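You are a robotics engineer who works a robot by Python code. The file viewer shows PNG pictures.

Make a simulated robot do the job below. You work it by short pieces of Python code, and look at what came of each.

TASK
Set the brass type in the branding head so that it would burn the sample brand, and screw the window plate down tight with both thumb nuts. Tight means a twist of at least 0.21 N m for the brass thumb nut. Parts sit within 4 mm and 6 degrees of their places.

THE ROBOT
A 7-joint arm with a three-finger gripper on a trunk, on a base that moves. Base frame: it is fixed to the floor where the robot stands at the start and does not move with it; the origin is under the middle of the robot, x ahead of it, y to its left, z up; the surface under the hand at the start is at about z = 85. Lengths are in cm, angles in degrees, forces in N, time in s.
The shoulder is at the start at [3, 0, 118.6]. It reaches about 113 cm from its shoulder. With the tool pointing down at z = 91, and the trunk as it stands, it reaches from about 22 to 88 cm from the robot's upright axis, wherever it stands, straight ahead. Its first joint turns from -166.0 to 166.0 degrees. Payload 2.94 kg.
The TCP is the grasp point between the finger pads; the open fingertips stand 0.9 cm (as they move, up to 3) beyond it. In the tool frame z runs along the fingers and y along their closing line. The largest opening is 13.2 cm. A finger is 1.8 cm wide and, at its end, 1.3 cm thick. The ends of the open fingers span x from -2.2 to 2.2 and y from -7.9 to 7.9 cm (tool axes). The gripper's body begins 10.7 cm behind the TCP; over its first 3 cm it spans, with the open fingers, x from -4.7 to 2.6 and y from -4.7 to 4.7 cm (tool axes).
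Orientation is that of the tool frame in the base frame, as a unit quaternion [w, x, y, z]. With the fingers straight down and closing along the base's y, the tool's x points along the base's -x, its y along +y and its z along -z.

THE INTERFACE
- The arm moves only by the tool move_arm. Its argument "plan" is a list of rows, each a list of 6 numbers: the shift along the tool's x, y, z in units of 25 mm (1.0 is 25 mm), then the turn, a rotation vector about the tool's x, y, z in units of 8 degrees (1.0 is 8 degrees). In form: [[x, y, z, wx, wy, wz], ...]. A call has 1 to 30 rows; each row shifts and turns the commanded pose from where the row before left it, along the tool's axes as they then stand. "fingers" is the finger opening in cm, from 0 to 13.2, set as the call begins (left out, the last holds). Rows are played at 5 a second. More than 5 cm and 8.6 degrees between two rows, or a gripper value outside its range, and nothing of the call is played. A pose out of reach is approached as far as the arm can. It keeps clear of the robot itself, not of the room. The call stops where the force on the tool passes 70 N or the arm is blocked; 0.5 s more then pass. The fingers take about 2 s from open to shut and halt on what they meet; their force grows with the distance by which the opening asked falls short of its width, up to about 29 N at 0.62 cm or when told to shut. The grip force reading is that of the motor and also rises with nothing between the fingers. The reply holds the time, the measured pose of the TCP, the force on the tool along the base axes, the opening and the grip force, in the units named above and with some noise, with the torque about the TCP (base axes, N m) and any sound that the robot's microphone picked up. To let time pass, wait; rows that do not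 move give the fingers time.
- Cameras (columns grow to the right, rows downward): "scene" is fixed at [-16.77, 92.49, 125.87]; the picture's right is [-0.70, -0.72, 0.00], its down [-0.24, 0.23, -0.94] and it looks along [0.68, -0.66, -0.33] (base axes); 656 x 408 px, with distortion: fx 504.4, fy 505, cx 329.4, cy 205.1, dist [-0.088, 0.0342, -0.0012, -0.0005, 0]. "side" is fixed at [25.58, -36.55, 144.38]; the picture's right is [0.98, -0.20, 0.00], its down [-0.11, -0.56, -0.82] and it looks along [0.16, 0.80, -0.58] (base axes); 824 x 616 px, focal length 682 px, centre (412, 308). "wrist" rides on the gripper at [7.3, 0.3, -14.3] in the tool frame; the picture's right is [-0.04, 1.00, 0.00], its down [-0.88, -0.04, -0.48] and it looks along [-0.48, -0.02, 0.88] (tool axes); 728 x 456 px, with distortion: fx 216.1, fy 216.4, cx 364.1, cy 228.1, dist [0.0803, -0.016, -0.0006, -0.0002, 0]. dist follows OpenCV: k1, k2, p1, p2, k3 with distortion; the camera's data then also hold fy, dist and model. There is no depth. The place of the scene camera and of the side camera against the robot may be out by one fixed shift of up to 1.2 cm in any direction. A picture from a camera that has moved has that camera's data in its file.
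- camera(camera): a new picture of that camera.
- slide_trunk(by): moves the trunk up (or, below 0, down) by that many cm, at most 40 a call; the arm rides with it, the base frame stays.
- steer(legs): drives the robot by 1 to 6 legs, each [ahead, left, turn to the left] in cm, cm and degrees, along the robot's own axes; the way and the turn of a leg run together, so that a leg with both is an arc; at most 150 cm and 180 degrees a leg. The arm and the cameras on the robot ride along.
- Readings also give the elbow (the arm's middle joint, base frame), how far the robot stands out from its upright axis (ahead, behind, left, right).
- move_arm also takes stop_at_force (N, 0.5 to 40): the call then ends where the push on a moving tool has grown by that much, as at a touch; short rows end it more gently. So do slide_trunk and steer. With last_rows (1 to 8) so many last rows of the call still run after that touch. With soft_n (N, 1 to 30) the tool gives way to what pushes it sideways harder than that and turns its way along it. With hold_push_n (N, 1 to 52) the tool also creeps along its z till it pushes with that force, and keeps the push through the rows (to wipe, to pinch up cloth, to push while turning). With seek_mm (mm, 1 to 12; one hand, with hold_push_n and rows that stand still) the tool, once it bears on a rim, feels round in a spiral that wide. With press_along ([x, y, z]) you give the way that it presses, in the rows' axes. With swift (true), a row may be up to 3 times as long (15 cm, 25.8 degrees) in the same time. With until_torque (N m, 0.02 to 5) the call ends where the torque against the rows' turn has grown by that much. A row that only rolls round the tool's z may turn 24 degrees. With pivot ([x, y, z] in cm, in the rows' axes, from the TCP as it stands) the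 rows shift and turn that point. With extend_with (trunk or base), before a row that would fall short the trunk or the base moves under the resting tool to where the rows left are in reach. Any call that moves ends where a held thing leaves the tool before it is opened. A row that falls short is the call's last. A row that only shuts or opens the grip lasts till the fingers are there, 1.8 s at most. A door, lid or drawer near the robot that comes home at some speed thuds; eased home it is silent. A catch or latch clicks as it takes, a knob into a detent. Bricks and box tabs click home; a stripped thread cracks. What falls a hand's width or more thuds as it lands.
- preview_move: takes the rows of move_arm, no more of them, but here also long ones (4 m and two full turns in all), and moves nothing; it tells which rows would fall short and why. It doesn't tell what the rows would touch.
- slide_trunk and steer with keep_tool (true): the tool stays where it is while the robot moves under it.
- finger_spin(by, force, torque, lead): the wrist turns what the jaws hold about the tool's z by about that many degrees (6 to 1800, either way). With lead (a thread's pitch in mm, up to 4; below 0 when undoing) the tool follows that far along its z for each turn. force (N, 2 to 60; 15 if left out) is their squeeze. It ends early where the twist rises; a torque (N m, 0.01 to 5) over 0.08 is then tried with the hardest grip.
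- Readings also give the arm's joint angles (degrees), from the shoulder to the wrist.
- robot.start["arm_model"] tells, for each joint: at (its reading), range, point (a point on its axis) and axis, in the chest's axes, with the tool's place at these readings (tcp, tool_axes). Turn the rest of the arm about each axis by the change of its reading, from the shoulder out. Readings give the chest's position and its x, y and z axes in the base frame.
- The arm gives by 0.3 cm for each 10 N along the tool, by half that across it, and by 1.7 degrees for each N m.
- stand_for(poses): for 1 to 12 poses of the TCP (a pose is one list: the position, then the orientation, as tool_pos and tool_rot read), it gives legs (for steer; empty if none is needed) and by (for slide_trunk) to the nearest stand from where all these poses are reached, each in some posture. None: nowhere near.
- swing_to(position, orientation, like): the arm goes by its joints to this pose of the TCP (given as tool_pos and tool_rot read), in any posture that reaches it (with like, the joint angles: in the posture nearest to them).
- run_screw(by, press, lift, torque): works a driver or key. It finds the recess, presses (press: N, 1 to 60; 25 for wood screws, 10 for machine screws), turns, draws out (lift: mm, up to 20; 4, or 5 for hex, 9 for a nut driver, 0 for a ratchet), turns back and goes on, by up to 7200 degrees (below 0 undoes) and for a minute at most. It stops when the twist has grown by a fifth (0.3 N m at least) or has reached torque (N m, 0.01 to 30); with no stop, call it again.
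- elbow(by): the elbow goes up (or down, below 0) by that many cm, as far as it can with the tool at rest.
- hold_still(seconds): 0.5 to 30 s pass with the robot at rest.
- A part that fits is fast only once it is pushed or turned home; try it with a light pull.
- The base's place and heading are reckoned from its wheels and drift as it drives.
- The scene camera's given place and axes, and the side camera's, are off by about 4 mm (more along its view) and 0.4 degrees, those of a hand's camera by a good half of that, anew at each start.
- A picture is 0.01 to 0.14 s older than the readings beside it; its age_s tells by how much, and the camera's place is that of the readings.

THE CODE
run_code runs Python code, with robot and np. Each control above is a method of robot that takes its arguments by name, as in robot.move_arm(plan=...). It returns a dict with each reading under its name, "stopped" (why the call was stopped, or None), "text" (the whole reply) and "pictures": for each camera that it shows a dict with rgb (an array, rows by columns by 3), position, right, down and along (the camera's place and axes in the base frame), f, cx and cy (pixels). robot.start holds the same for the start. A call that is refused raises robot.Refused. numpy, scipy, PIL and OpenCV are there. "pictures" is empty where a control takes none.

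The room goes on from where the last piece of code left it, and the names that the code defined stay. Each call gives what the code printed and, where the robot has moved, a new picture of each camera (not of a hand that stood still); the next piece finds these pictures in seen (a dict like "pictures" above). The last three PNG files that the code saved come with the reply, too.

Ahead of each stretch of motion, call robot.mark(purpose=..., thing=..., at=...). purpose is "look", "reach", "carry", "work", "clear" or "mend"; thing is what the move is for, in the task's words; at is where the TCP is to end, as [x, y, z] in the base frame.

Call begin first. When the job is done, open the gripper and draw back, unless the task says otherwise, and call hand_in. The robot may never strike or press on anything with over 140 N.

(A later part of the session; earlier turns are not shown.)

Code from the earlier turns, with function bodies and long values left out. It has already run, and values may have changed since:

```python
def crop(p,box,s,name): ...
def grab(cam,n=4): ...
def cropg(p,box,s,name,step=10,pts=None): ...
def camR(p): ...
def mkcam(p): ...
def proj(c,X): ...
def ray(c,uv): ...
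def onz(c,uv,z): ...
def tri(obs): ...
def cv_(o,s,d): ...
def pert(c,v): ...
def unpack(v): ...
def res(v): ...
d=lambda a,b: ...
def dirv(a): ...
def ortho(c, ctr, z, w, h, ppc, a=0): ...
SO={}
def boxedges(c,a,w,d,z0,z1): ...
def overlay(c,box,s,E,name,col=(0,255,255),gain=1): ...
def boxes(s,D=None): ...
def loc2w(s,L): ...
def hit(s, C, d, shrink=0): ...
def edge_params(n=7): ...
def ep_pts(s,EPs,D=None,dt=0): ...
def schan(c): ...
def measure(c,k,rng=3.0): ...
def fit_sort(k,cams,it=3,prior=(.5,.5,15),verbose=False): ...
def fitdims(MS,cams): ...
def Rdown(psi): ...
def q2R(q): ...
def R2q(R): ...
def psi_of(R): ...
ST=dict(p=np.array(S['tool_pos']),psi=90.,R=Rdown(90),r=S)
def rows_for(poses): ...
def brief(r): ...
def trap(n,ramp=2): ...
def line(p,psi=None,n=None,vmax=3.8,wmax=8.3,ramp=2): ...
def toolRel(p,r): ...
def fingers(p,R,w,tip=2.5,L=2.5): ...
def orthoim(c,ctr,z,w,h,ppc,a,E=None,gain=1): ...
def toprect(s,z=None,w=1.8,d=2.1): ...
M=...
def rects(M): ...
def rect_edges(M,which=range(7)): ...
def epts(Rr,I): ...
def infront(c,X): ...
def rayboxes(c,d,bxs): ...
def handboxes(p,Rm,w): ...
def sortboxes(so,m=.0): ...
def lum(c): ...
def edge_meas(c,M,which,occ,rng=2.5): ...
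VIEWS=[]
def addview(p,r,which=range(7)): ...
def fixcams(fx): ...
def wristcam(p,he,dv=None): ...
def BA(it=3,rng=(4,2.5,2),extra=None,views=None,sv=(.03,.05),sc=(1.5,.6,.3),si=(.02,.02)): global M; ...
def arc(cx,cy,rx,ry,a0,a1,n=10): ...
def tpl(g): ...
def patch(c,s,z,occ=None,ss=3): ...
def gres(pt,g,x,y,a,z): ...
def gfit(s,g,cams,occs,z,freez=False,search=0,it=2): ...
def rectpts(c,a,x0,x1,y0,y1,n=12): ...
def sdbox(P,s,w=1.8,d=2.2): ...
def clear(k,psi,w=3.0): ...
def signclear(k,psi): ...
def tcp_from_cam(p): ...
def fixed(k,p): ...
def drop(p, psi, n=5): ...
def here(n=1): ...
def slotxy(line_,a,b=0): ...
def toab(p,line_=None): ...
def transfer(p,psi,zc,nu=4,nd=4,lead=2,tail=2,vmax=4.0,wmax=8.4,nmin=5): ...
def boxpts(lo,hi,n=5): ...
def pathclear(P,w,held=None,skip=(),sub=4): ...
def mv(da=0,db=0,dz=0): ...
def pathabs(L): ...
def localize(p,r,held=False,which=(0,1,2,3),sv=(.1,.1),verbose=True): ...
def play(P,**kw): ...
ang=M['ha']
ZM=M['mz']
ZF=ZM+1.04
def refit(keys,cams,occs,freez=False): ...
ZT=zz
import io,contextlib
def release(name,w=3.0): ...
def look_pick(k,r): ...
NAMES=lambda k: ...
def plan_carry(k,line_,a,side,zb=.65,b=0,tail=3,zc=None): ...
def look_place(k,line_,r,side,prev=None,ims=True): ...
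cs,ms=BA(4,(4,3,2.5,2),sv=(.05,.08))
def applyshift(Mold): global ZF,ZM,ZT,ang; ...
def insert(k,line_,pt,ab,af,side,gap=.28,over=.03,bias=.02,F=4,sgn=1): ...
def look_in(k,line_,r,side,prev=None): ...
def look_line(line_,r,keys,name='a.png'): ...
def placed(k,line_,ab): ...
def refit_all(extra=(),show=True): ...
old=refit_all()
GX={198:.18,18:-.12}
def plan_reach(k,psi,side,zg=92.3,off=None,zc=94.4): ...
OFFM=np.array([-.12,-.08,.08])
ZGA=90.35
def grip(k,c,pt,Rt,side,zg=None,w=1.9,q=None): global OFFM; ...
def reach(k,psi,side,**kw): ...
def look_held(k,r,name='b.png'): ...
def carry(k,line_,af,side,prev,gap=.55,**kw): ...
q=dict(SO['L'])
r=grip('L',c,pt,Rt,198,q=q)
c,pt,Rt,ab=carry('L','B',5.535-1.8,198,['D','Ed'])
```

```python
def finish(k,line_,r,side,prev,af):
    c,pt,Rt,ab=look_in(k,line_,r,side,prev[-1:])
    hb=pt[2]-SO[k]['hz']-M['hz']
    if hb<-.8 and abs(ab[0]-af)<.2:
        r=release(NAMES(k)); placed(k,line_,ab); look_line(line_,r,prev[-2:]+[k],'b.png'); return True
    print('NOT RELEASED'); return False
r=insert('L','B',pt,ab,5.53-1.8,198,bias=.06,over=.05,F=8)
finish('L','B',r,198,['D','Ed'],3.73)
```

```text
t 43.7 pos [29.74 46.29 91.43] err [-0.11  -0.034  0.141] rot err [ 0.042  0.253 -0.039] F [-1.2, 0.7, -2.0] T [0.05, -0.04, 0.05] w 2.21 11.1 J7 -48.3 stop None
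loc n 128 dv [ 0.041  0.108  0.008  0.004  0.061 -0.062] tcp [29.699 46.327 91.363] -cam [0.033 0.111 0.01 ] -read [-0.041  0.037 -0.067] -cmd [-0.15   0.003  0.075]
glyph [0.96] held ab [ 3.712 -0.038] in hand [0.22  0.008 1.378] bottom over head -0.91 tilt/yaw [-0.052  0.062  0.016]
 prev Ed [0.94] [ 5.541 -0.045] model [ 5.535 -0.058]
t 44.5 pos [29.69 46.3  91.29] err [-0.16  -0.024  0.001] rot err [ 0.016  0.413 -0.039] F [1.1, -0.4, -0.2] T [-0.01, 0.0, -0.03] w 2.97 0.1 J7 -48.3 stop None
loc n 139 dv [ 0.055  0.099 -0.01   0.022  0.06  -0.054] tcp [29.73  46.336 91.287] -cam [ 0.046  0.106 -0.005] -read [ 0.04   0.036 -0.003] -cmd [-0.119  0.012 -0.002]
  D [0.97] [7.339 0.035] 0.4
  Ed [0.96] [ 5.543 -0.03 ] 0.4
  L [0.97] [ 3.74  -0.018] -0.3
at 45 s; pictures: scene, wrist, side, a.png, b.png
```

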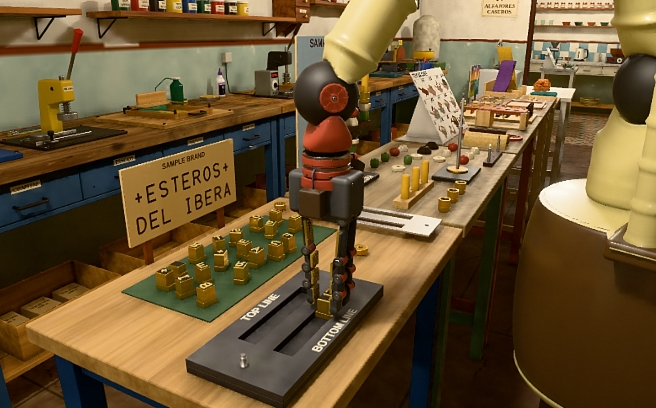

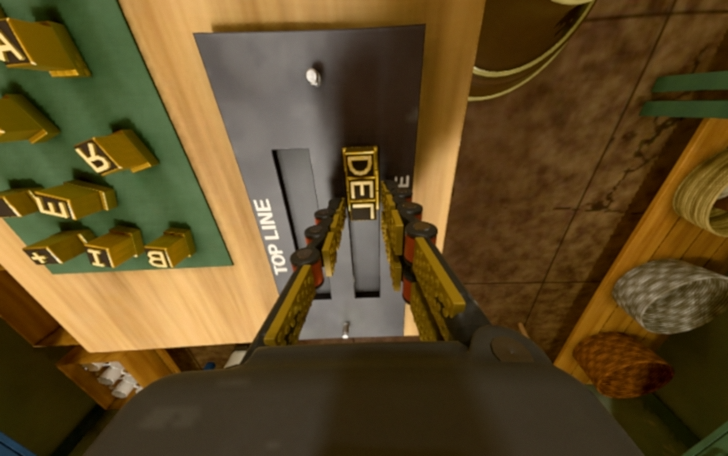

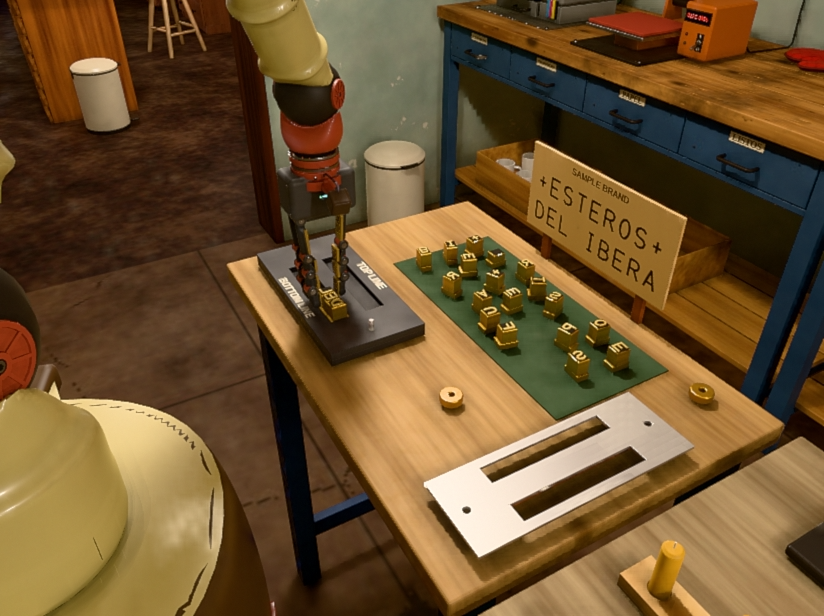

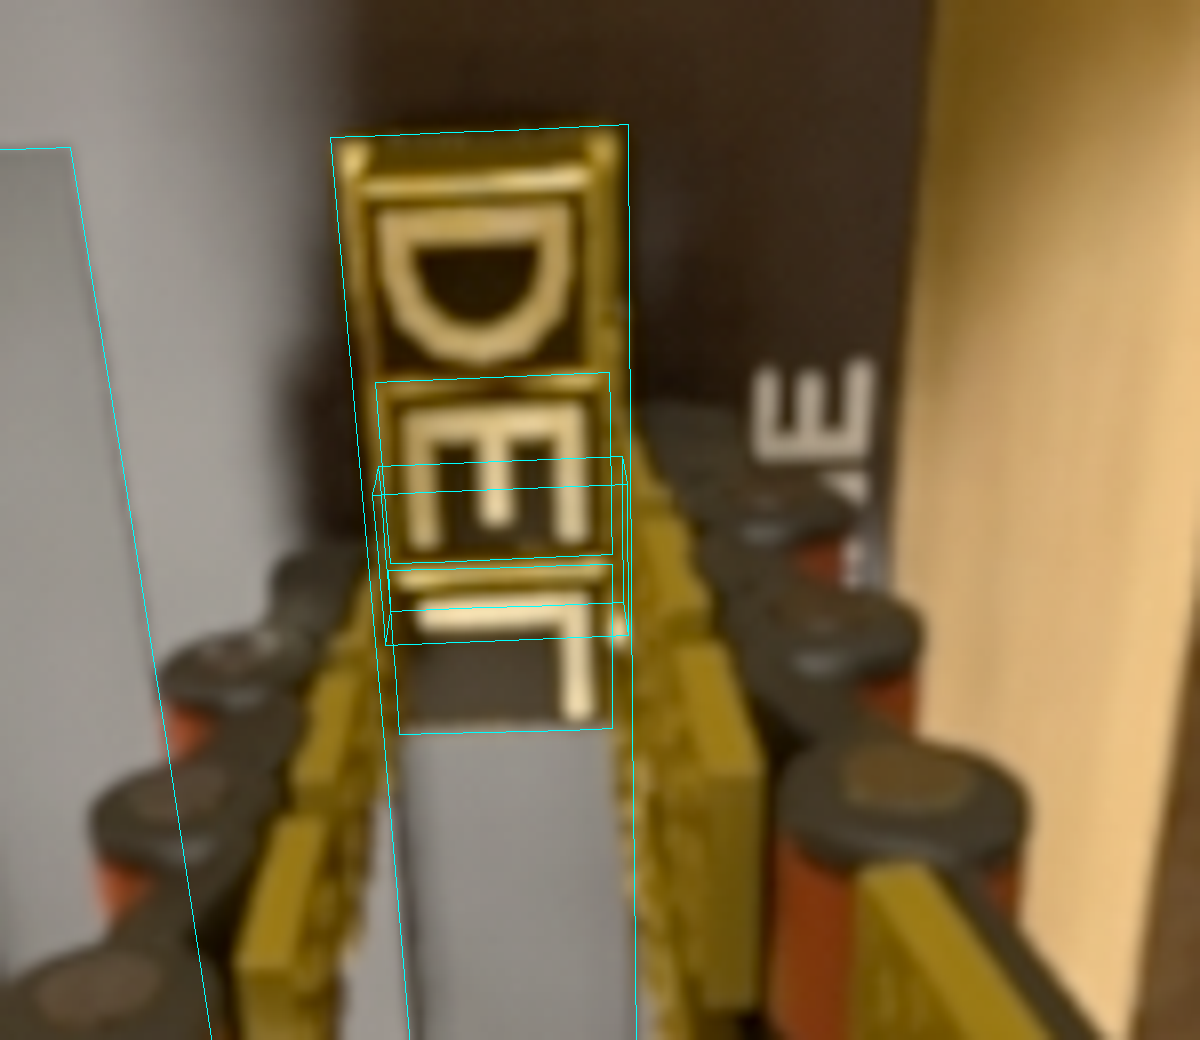

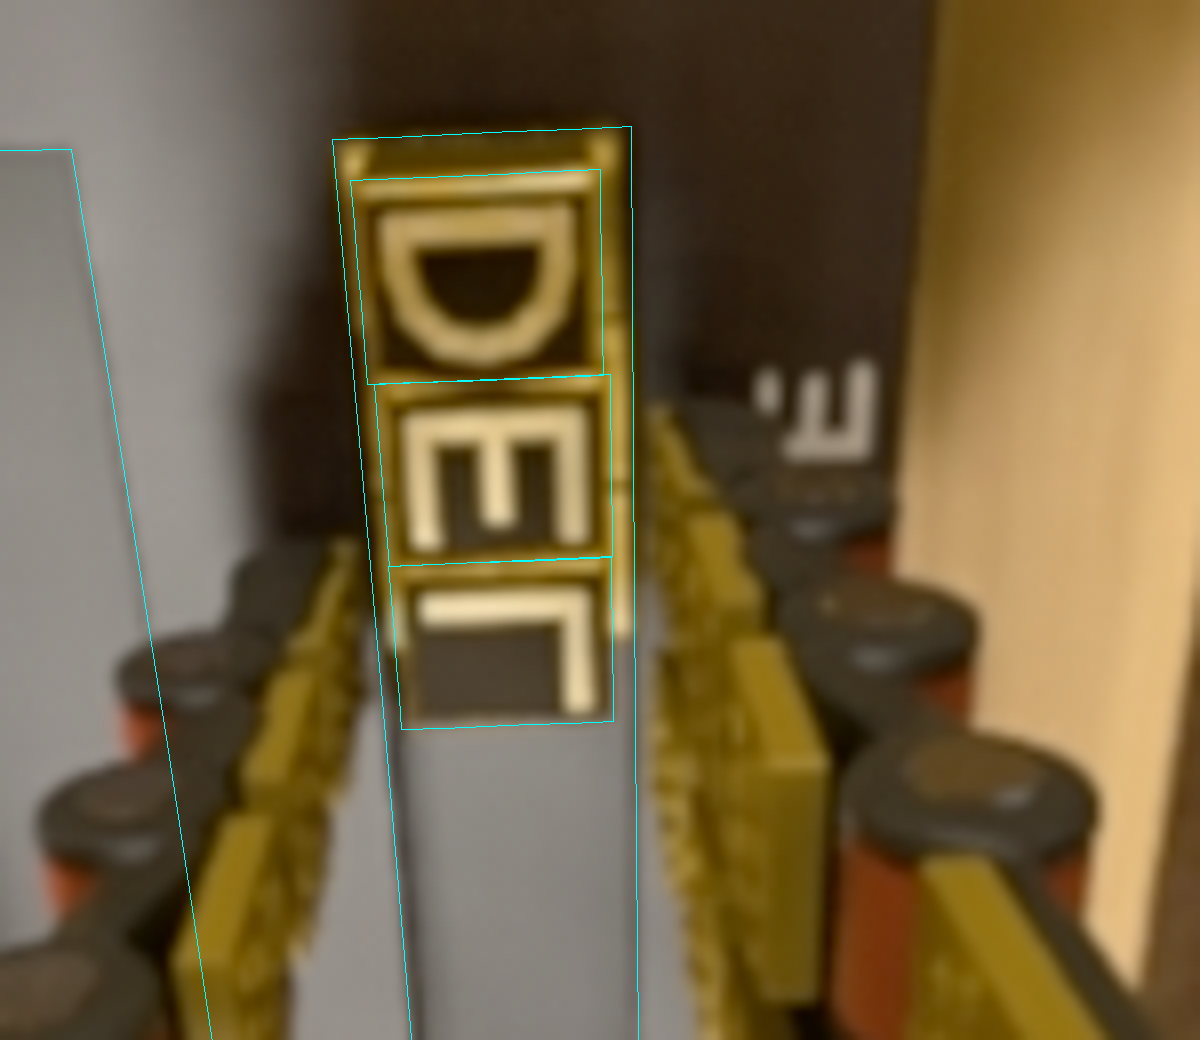

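```python
s=SO['sp']; print(s, s['p'][2]-ZM)
Pk=rectpts(s['p'],s['a']+180,-2.55,2.55,1.5,3.4,25); print({j:round(sdbox(Pk,o),2) for j,o in SO.items() if j!='sp' and sdbox(Pk,o)<2})
c,pt,Rt=reach('sp',s['a']+180,198,zg=92.2)
```

```text
{'p': array([58.192, 54.8  , 87.766]), 'a': np.float64(19.481889693304907), 'h': np.float64(2.5422821562407734), 'z0': np.float64(85.27614052481046)} 2.489455145893146
{'+a': np.float64(0.89), 'Eb': np.float64(0.95)}
13 rows; clear {'L': (0.28, 0), 'Ed': (0.27, 0), 'D': (0.75, 0), 'sp': (0.35, 13)}
t 48.3 pos [58.24 55.12 92.19] err [-0.047  0.004  0.106] rot err [-0.16  -0.027  0.309] F [-0.7, 0.3, 0.3] T [-0.02, 0.0, -0.01] w 2.97 0.0 J7 -64.7 stop None
loc n 187 dv [-0.002  0.04  -0.014 -0.    -0.002 -0.083] tcp [58.112 55.149 92.218] -cam [ 0.009  0.043 -0.014] -read [-0.128  0.029  0.028] -cmd [-0.175  0.033  0.134]
at 48 s; pictures: scene, wrist, side, a.png
```

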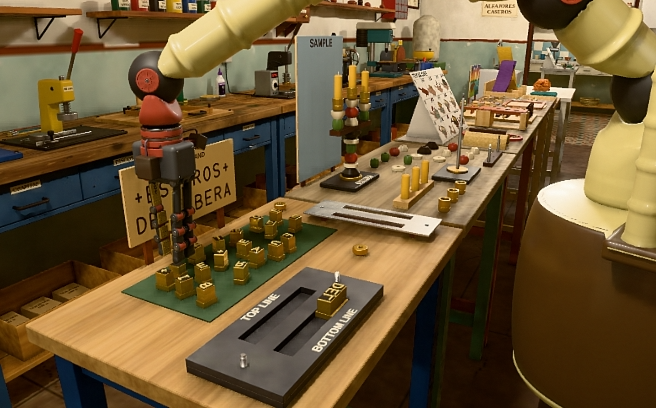

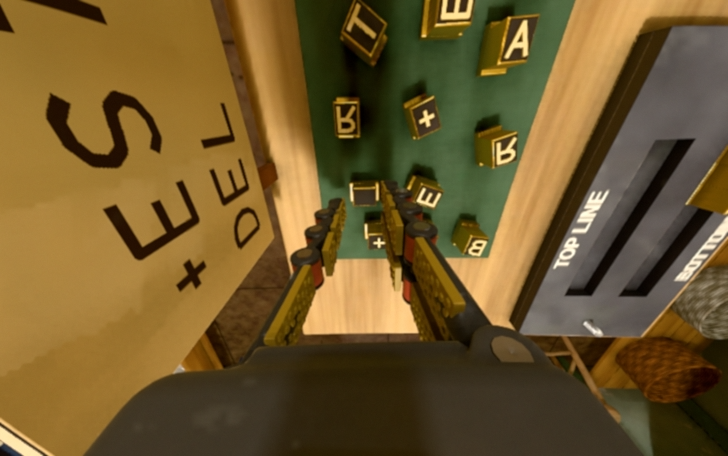

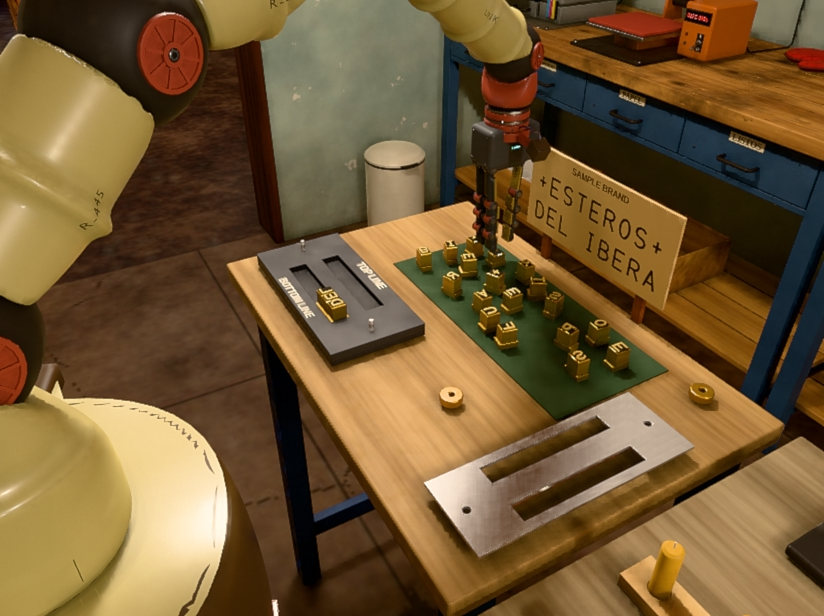

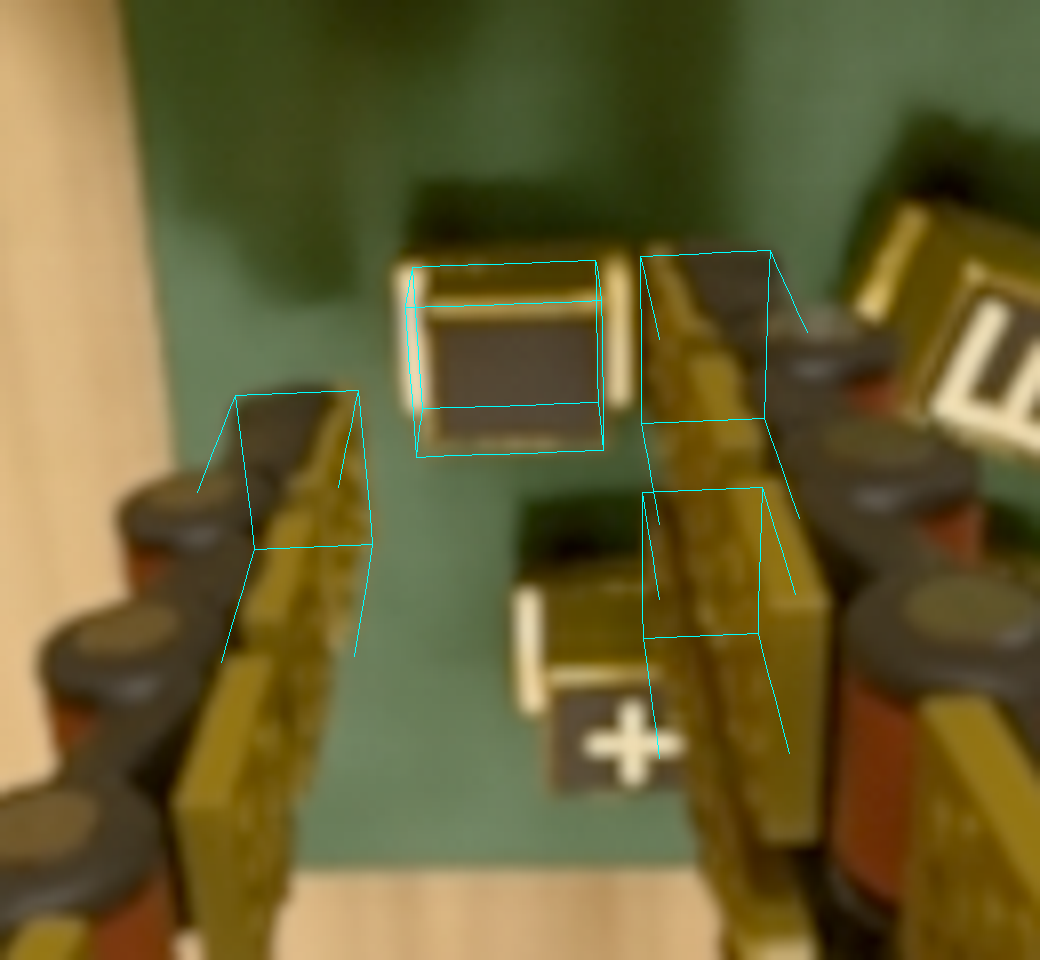

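```python
EXTRA=[(c,handboxes(pt,Rt,3.0))]
SO['sp']['p']=SO['sp']['p']+Rt@[.02,.115,0]; SO['sp']['h']=2.45
r=grip('sp',c,pt,Rt,198,zg=89.58,q=dict(SO['sp'])); look_held('sp',r)
c,pt,Rt,ab=carry('sp','B',3.74-1.8,198,['Ed','L'],zb=1.25,zc=95.3)
```

```text
t 49.4 pos [58.08 54.75 89.6 ] err [-0.135 -0.144  0.154] rot err [-0.16  -0.027  0.309] F [0.4, -0.3, 0.9] T [0.0, 0.0, 0.0] w 2.97 0.1 J7 -64.8 stop None
t 50.6 pos [58.1  54.75 89.57] err [-0.115 -0.144  0.124] rot err [-0.281  0.198  0.215] F [-0.7, -0.4, 0.2] T [-0.01, 0.02, -0.01] w 2.22 11.6 J7 -64.8 stop None
loc n 164 dv [-0.03   0.023  0.047 -0.016 -0.011 -0.047] tcp [58.032 54.807 89.586] -cam [-0.021  0.021  0.044] -read [-0.068  0.057  0.016] -cmd [-0.183 -0.087  0.141]
model in hand [ 0.073 -0.036  1.821] hz 4.31
15 rows; clear {'L': (0.26, 14)}
t 54.5 pos [29.07 48.48 92.85] err [-0.15   0.006 -0.061] rot err [ 0.067  0.093 -0.039] F [-0.2, 0.7, -1.8] T [-0.01, -0.01, 0.0] w 2.22 11.1 J7 -46.6 stop None
loc n 128 dv [ 0.037 -0.011 -0.02  -0.024  0.073  0.027] tcp [29.101 48.486 92.897] -cam [ 0.015 -0.018 -0.02 ] -read [0.031 0.006 0.047] -cmd [-0.119  0.012 -0.014]
held ab [1.326 0.055] in hand [0.073 0.018 0.781] bottom over head 1.22 tilt/yaw [-0.06   0.101  0.051]
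 prev Ed [0.97] [ 5.504 -0.029] model [ 5.543 -0.03 ]
 prev L [0.97] [ 3.692 -0.026] model [ 3.74  -0.018]
at 54 s; pictures: scene, wrist, side, b.png, a.png
```

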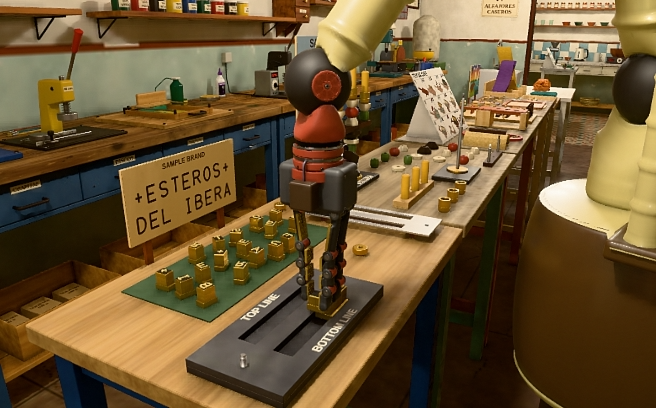

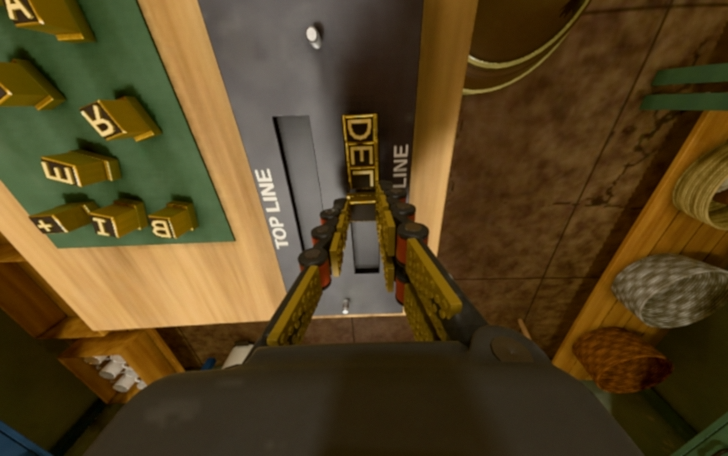

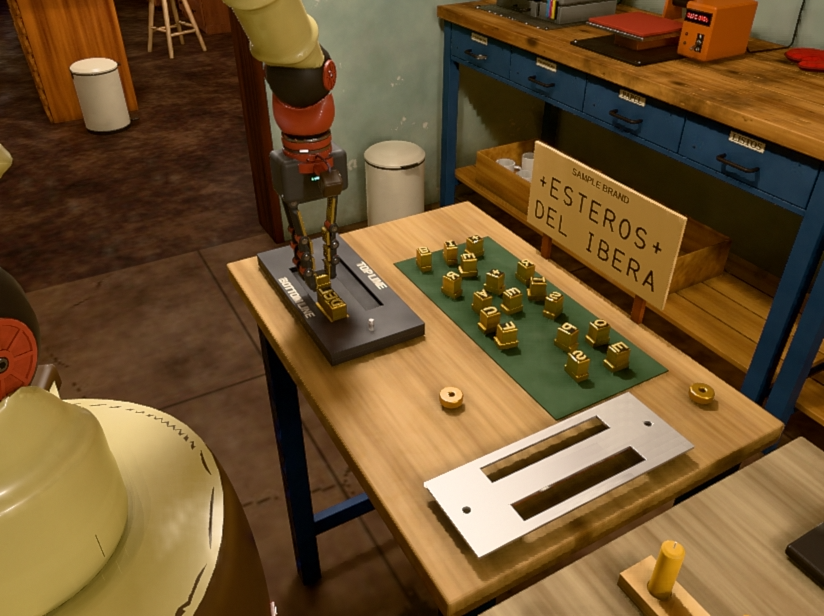

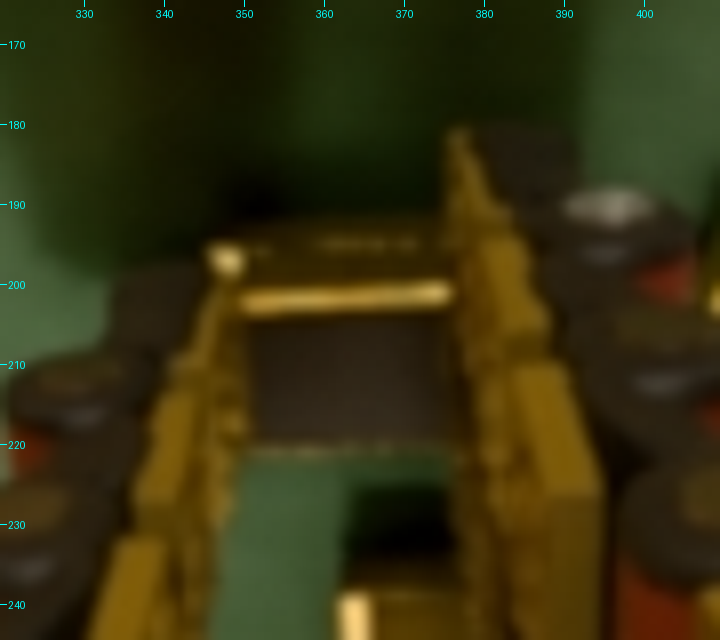

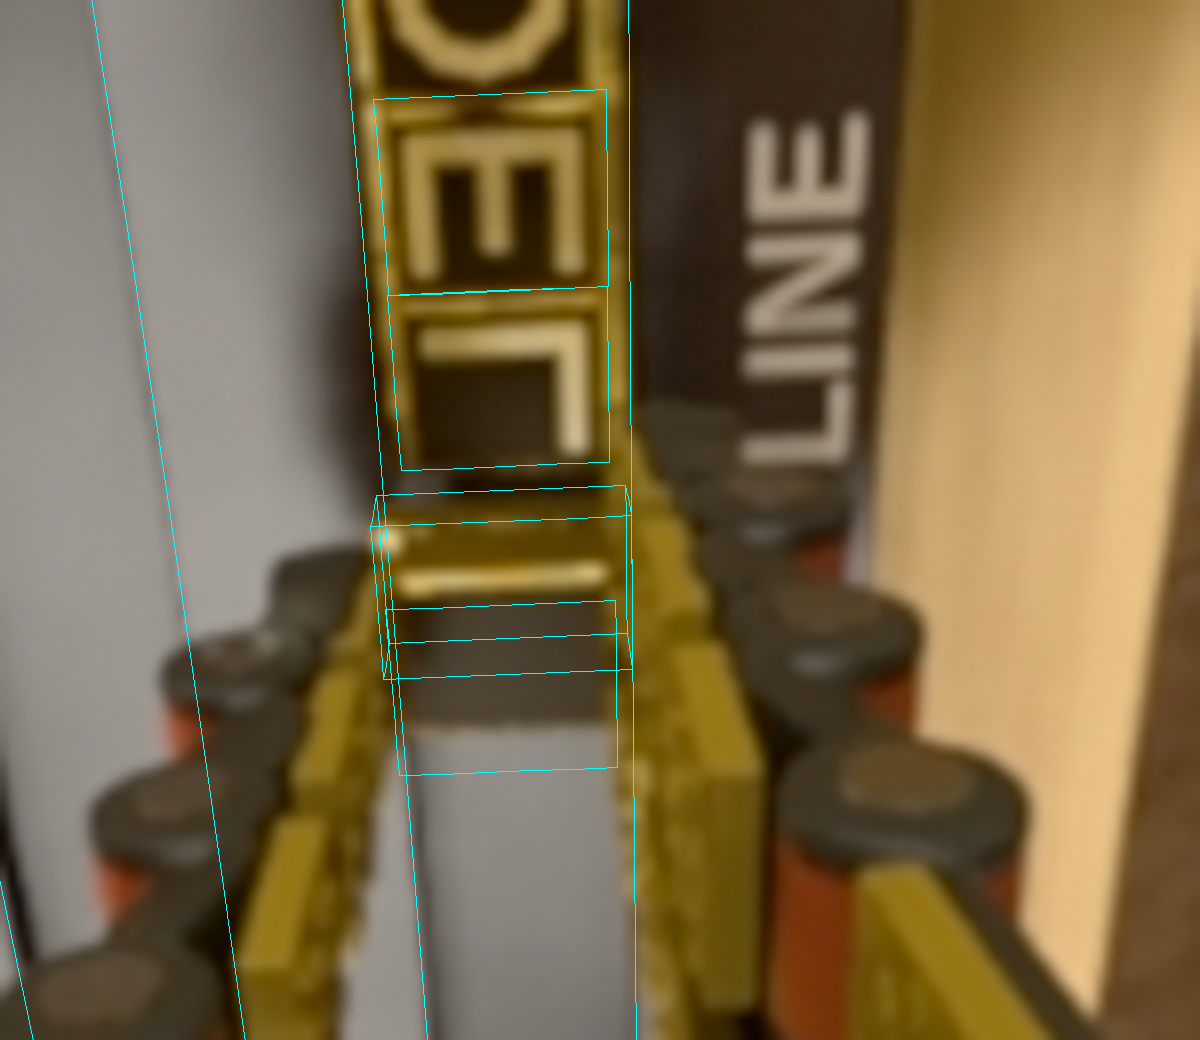

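```python
def insert(k,line_,pt,ab,af,side,gap=.25,over=.04,bt=None,F=8,sgn=1):
    s=SO[k]; db=bt-ab[1]; a1=af-sgn*gap-ab[0]; a2=af+sgn*over-ab[0]; hb=pt[2]-s['hz']-M['hz']; zf=-(hb+1.04-.04)
    n=int(np.ceil((-zf-.35)/.42)); L=[(a1*.7,db,-.1),(a1,db,-.3)]+[(a1,db,z) for z in np.linspace(-.3,zf+.12,n+1)[1:]]+[(a1+(a2-a1)*.5,db,zf),(a2,db,zf)]
    return play(pathabs(L),stop_at_force=F)
r=insert('sp','B',pt,ab,3.70-1.8,198,bt=-.05)
finish('sp','B',r,198,['Ed','L'],1.92)
```

```text
t 56.6 pos [29.2  47.8  90.89] err [-0.111 -0.058  0.202] rot err [ 0.16   0.026 -0.131] F [1.3, 1.9, -1.1] T [0.06, -0.07, -0.01] w 2.22 11.3 J7 -46.8 stop None
loc n 115 dv [ 0.061  0.033 -0.016 -0.042  0.077 -0.024] tcp [29.174 47.897 90.791] -cam [ 0.045  0.023 -0.018] -read [-0.026  0.097 -0.099] -cmd [-0.137  0.04   0.103]
held ab [ 1.908 -0.059] in hand [0.074 0.022 0.78 ] bottom over head -0.88 tilt/yaw [ 0.088 -0.117  0.015]
 prev L [0.97] [3.79  0.039] model [ 3.74  -0.018]
t 57.6 pos [29.04 47.69 90.77] err [-0.271 -0.168  0.082] rot err [-0.093  0.067 -0.131] F [0.1, -1.1, -0.3] T [0.0, -0.03, -0.01] w 2.97 0.0 J7 -46.8 stop None
loc n 122 dv [ 0.04   0.126 -0.082 -0.05   0.079  0.008] tcp [29.133 47.833 90.749] -cam [ 0.019  0.113 -0.086] -read [ 0.093  0.143 -0.021] -cmd [-0.178 -0.025  0.061]
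  Ed [0.97] [ 5.564 -0.026] -0.8
  L [0.97] [3.793 0.053] -1.3
at 58 s; pictures: scene, wrist, side, a.png, b.png
```

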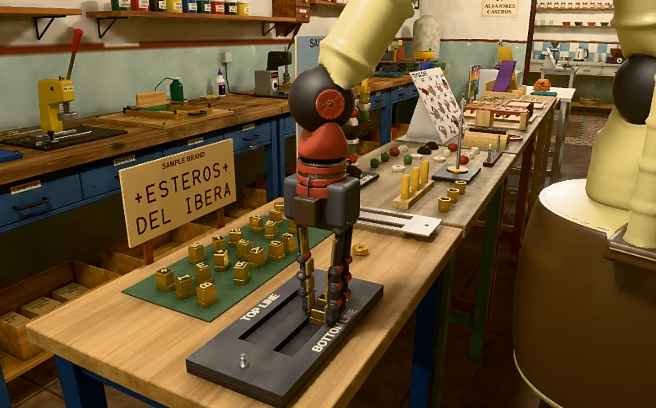

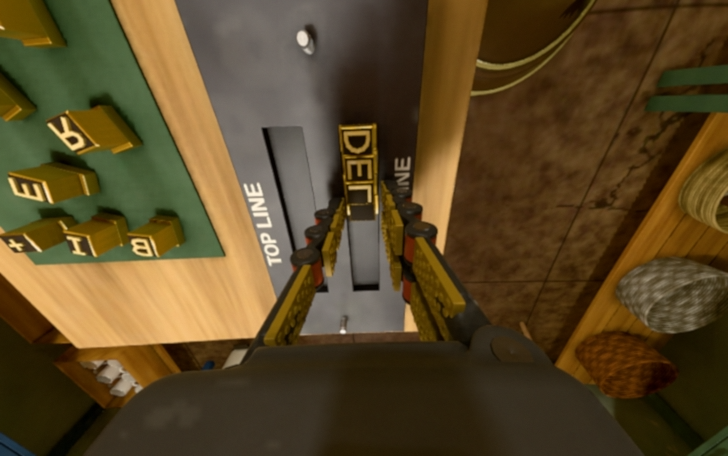

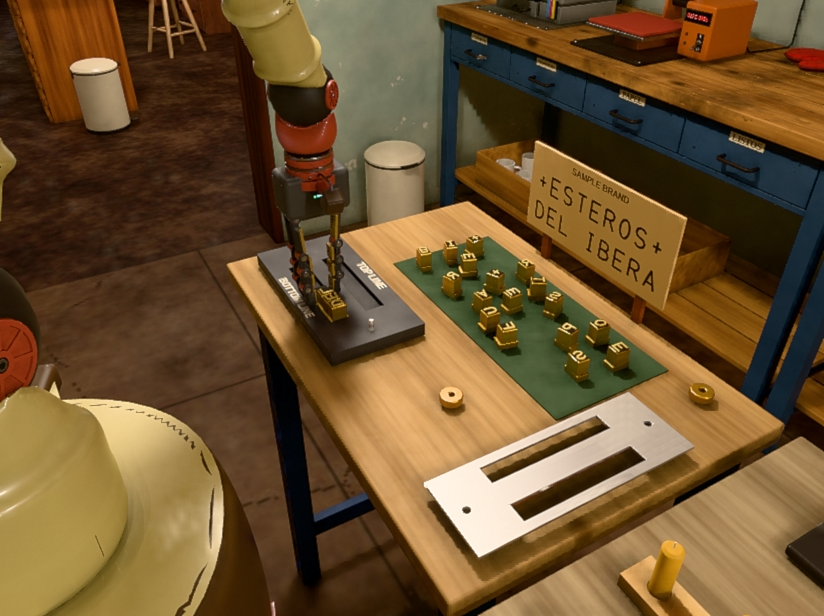

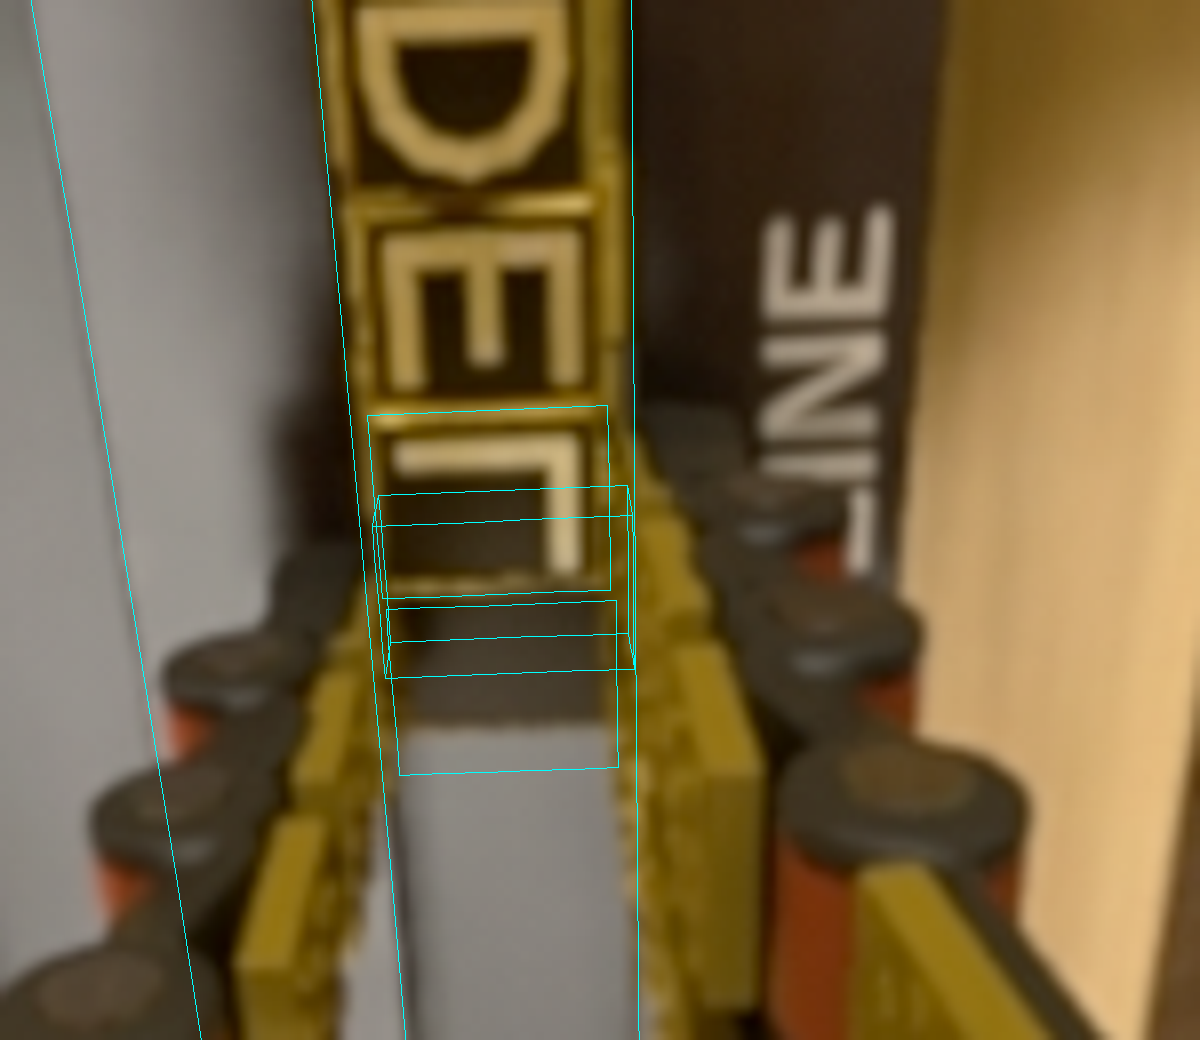

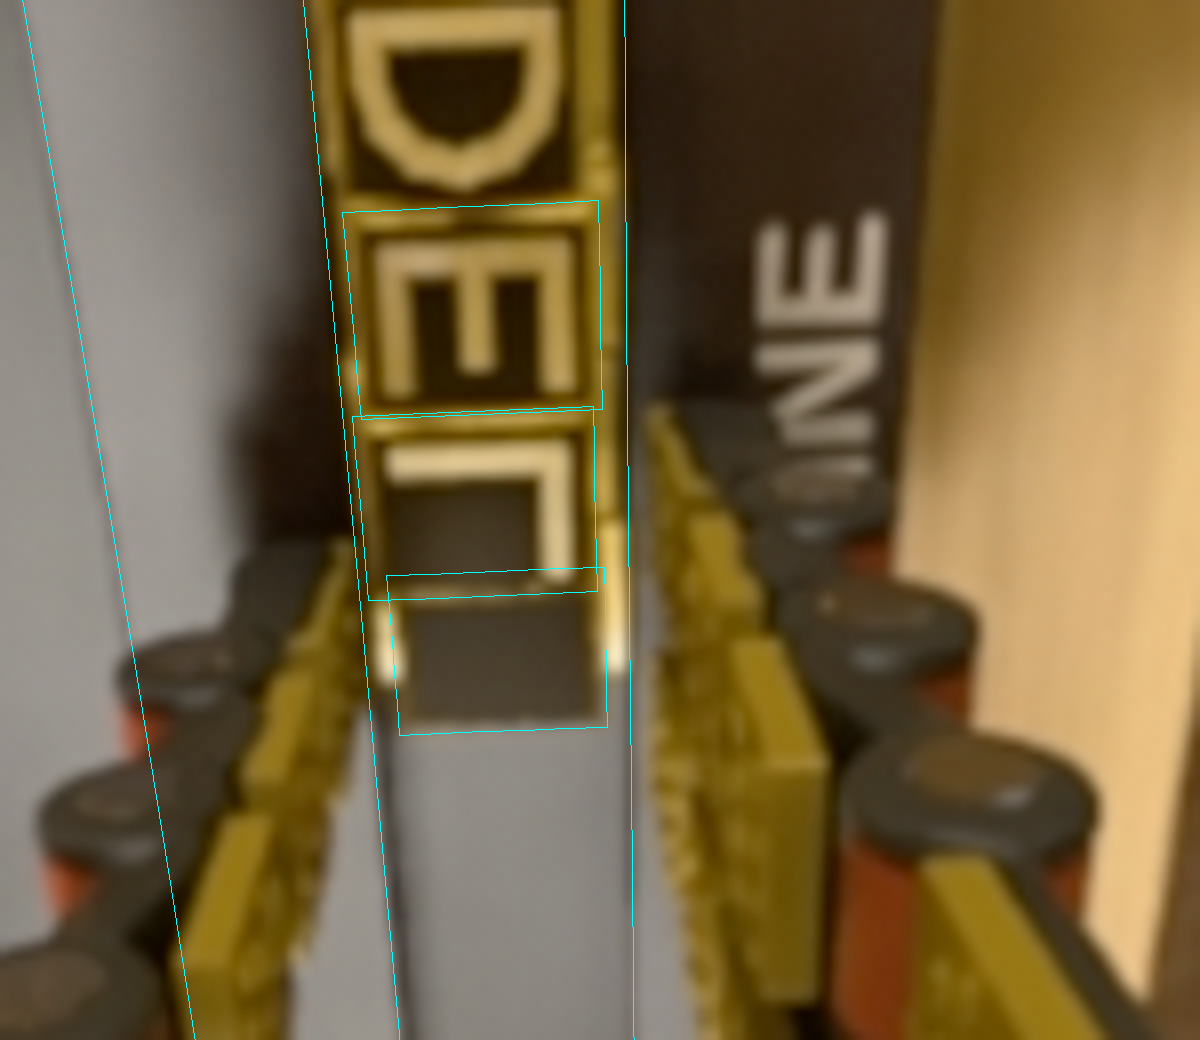

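```python
def pick(k,psi,side):
    c,pt,Rt=reach(k,psi,side); s=SO[k]; q=dict(s); sc=gfit(q,k[0],[c],[None],ZT,search=.3)
    EXTRA.append((c,handboxes(pt,Rt,3.0)))
    if sc[0]<.85:
        assert np.linalg.norm(q['p']-s['p'])<.2,'unsure'
        q['p']=(q['p']+s['p'])/2; q['a']=s['a']
    s['p']=q['p']
    import shutil; shutil.copy('a.png','c.png')
    r=grip(k,c,pt,Rt,side,q=q); look_held(k,r)
    return r
def refit_rest():
    keys=[k for k in SO if not SO[k].get('gone')]
    cams=[cs[0]]+cs[2:]+[e[0] for e in EXTRA]; occs=[None]+[v['occ'][:8] for v in VIEWS]+[e[1] for e in EXTRA]
    with contextlib.redirect_stdout(io.StringIO()): refit(keys,cams,occs)
refit_rest()
r=pick('I',SO['I']['a']+180,198)
c,pt,Rt,ab=carry('I','B',1.94-1.8,198,['L','sp'])
```

```text
14 rows; clear {'sp': (0.27, 0), 'L': (0.29, 0), 'Ed': (0.65, 0), 'I': (0.35, 14), 'Eb': (0.77, 14)}
t 60.9 pos [50.76 57.14 92.34] err [-0.231 -0.161  0.174] rot err [-0.229  0.229  0.123] F [0.3, 0.4, -0.3] T [-0.03, 0.04, -0.03] w 2.97 0.0 J7 -130.2 stop None
loc n 63 dv [-0.034 -0.019  0.011 -0.008  0.009 -0.052] tcp [50.641 57.282 92.288] -cam [-0.036 -0.014  0.012] -read [-0.119  0.142 -0.052] -cmd [-0.35  -0.019  0.122]
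glyph [0.67] moved [0.001 0.013 0.   ] -0.4 in hand [ 0.365 -0.05   3.481] model in hand [ 0.363 -0.037  3.481]
t 62.0 pos [51.06 57.35 90.35] err [-0.114 -0.015  0.122] rot err [-0.23   0.344  0.123] F [0.4, 0.3, -0.6] T [0.03, -0.01, 0.0] w 2.97 0.0 J7 -130.2 stop None
t 63.3 pos [50.93 57.39 90.27] err [-0.244  0.025  0.042] rot err [0.    0.    0.008] F [-0.1, -0.1, 0.4] T [0.02, -0.03, 0.02] w 2.2 11.1 J7 -130.1 stop None
loc n 52 dv [-0.125  0.058 -0.024  0.031  0.026 -0.039] tcp [50.865 57.44  90.311] -cam [-0.132  0.071 -0.02 ] -read [-0.065  0.05   0.041] -cmd [-0.309  0.075  0.083]
model in hand [0.127 0.122 1.505] hz 5.03
glyph [0.55] in hand [0.096 0.044 1.505] yaw -1.5
16 rows; clear {'sp': (0.65, 15)}
t 66.9 pos [28.36 50.01 93.04] err [-0.251 -0.148 -0.023] rot err [-0.025  0.16   0.029] F [0.1, 0.1, -2.2] T [-0.01, 0.04, -0.02] w 2.2 11.2 J7 -45.5 stop None
loc n 130 dv [ 0.042  0.017 -0.079  0.003  0.06   0.027] tcp [28.406 50.028 93.125] -cam [ 0.024  0.017 -0.076] -read [0.046 0.018 0.085] -cmd [-0.206 -0.131  0.062]
glyph [0.95] held ab [-0.295 -0.138] in hand [0.134 0.025 1.505] bottom over head 0.73 tilt/yaw [-0.029  0.219  0.143]
 prev L [0.96] [3.784 0.044] model [3.793 0.053]
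at 67 s; pictures: scene, wrist, side, c.png, b.png, a.png
```

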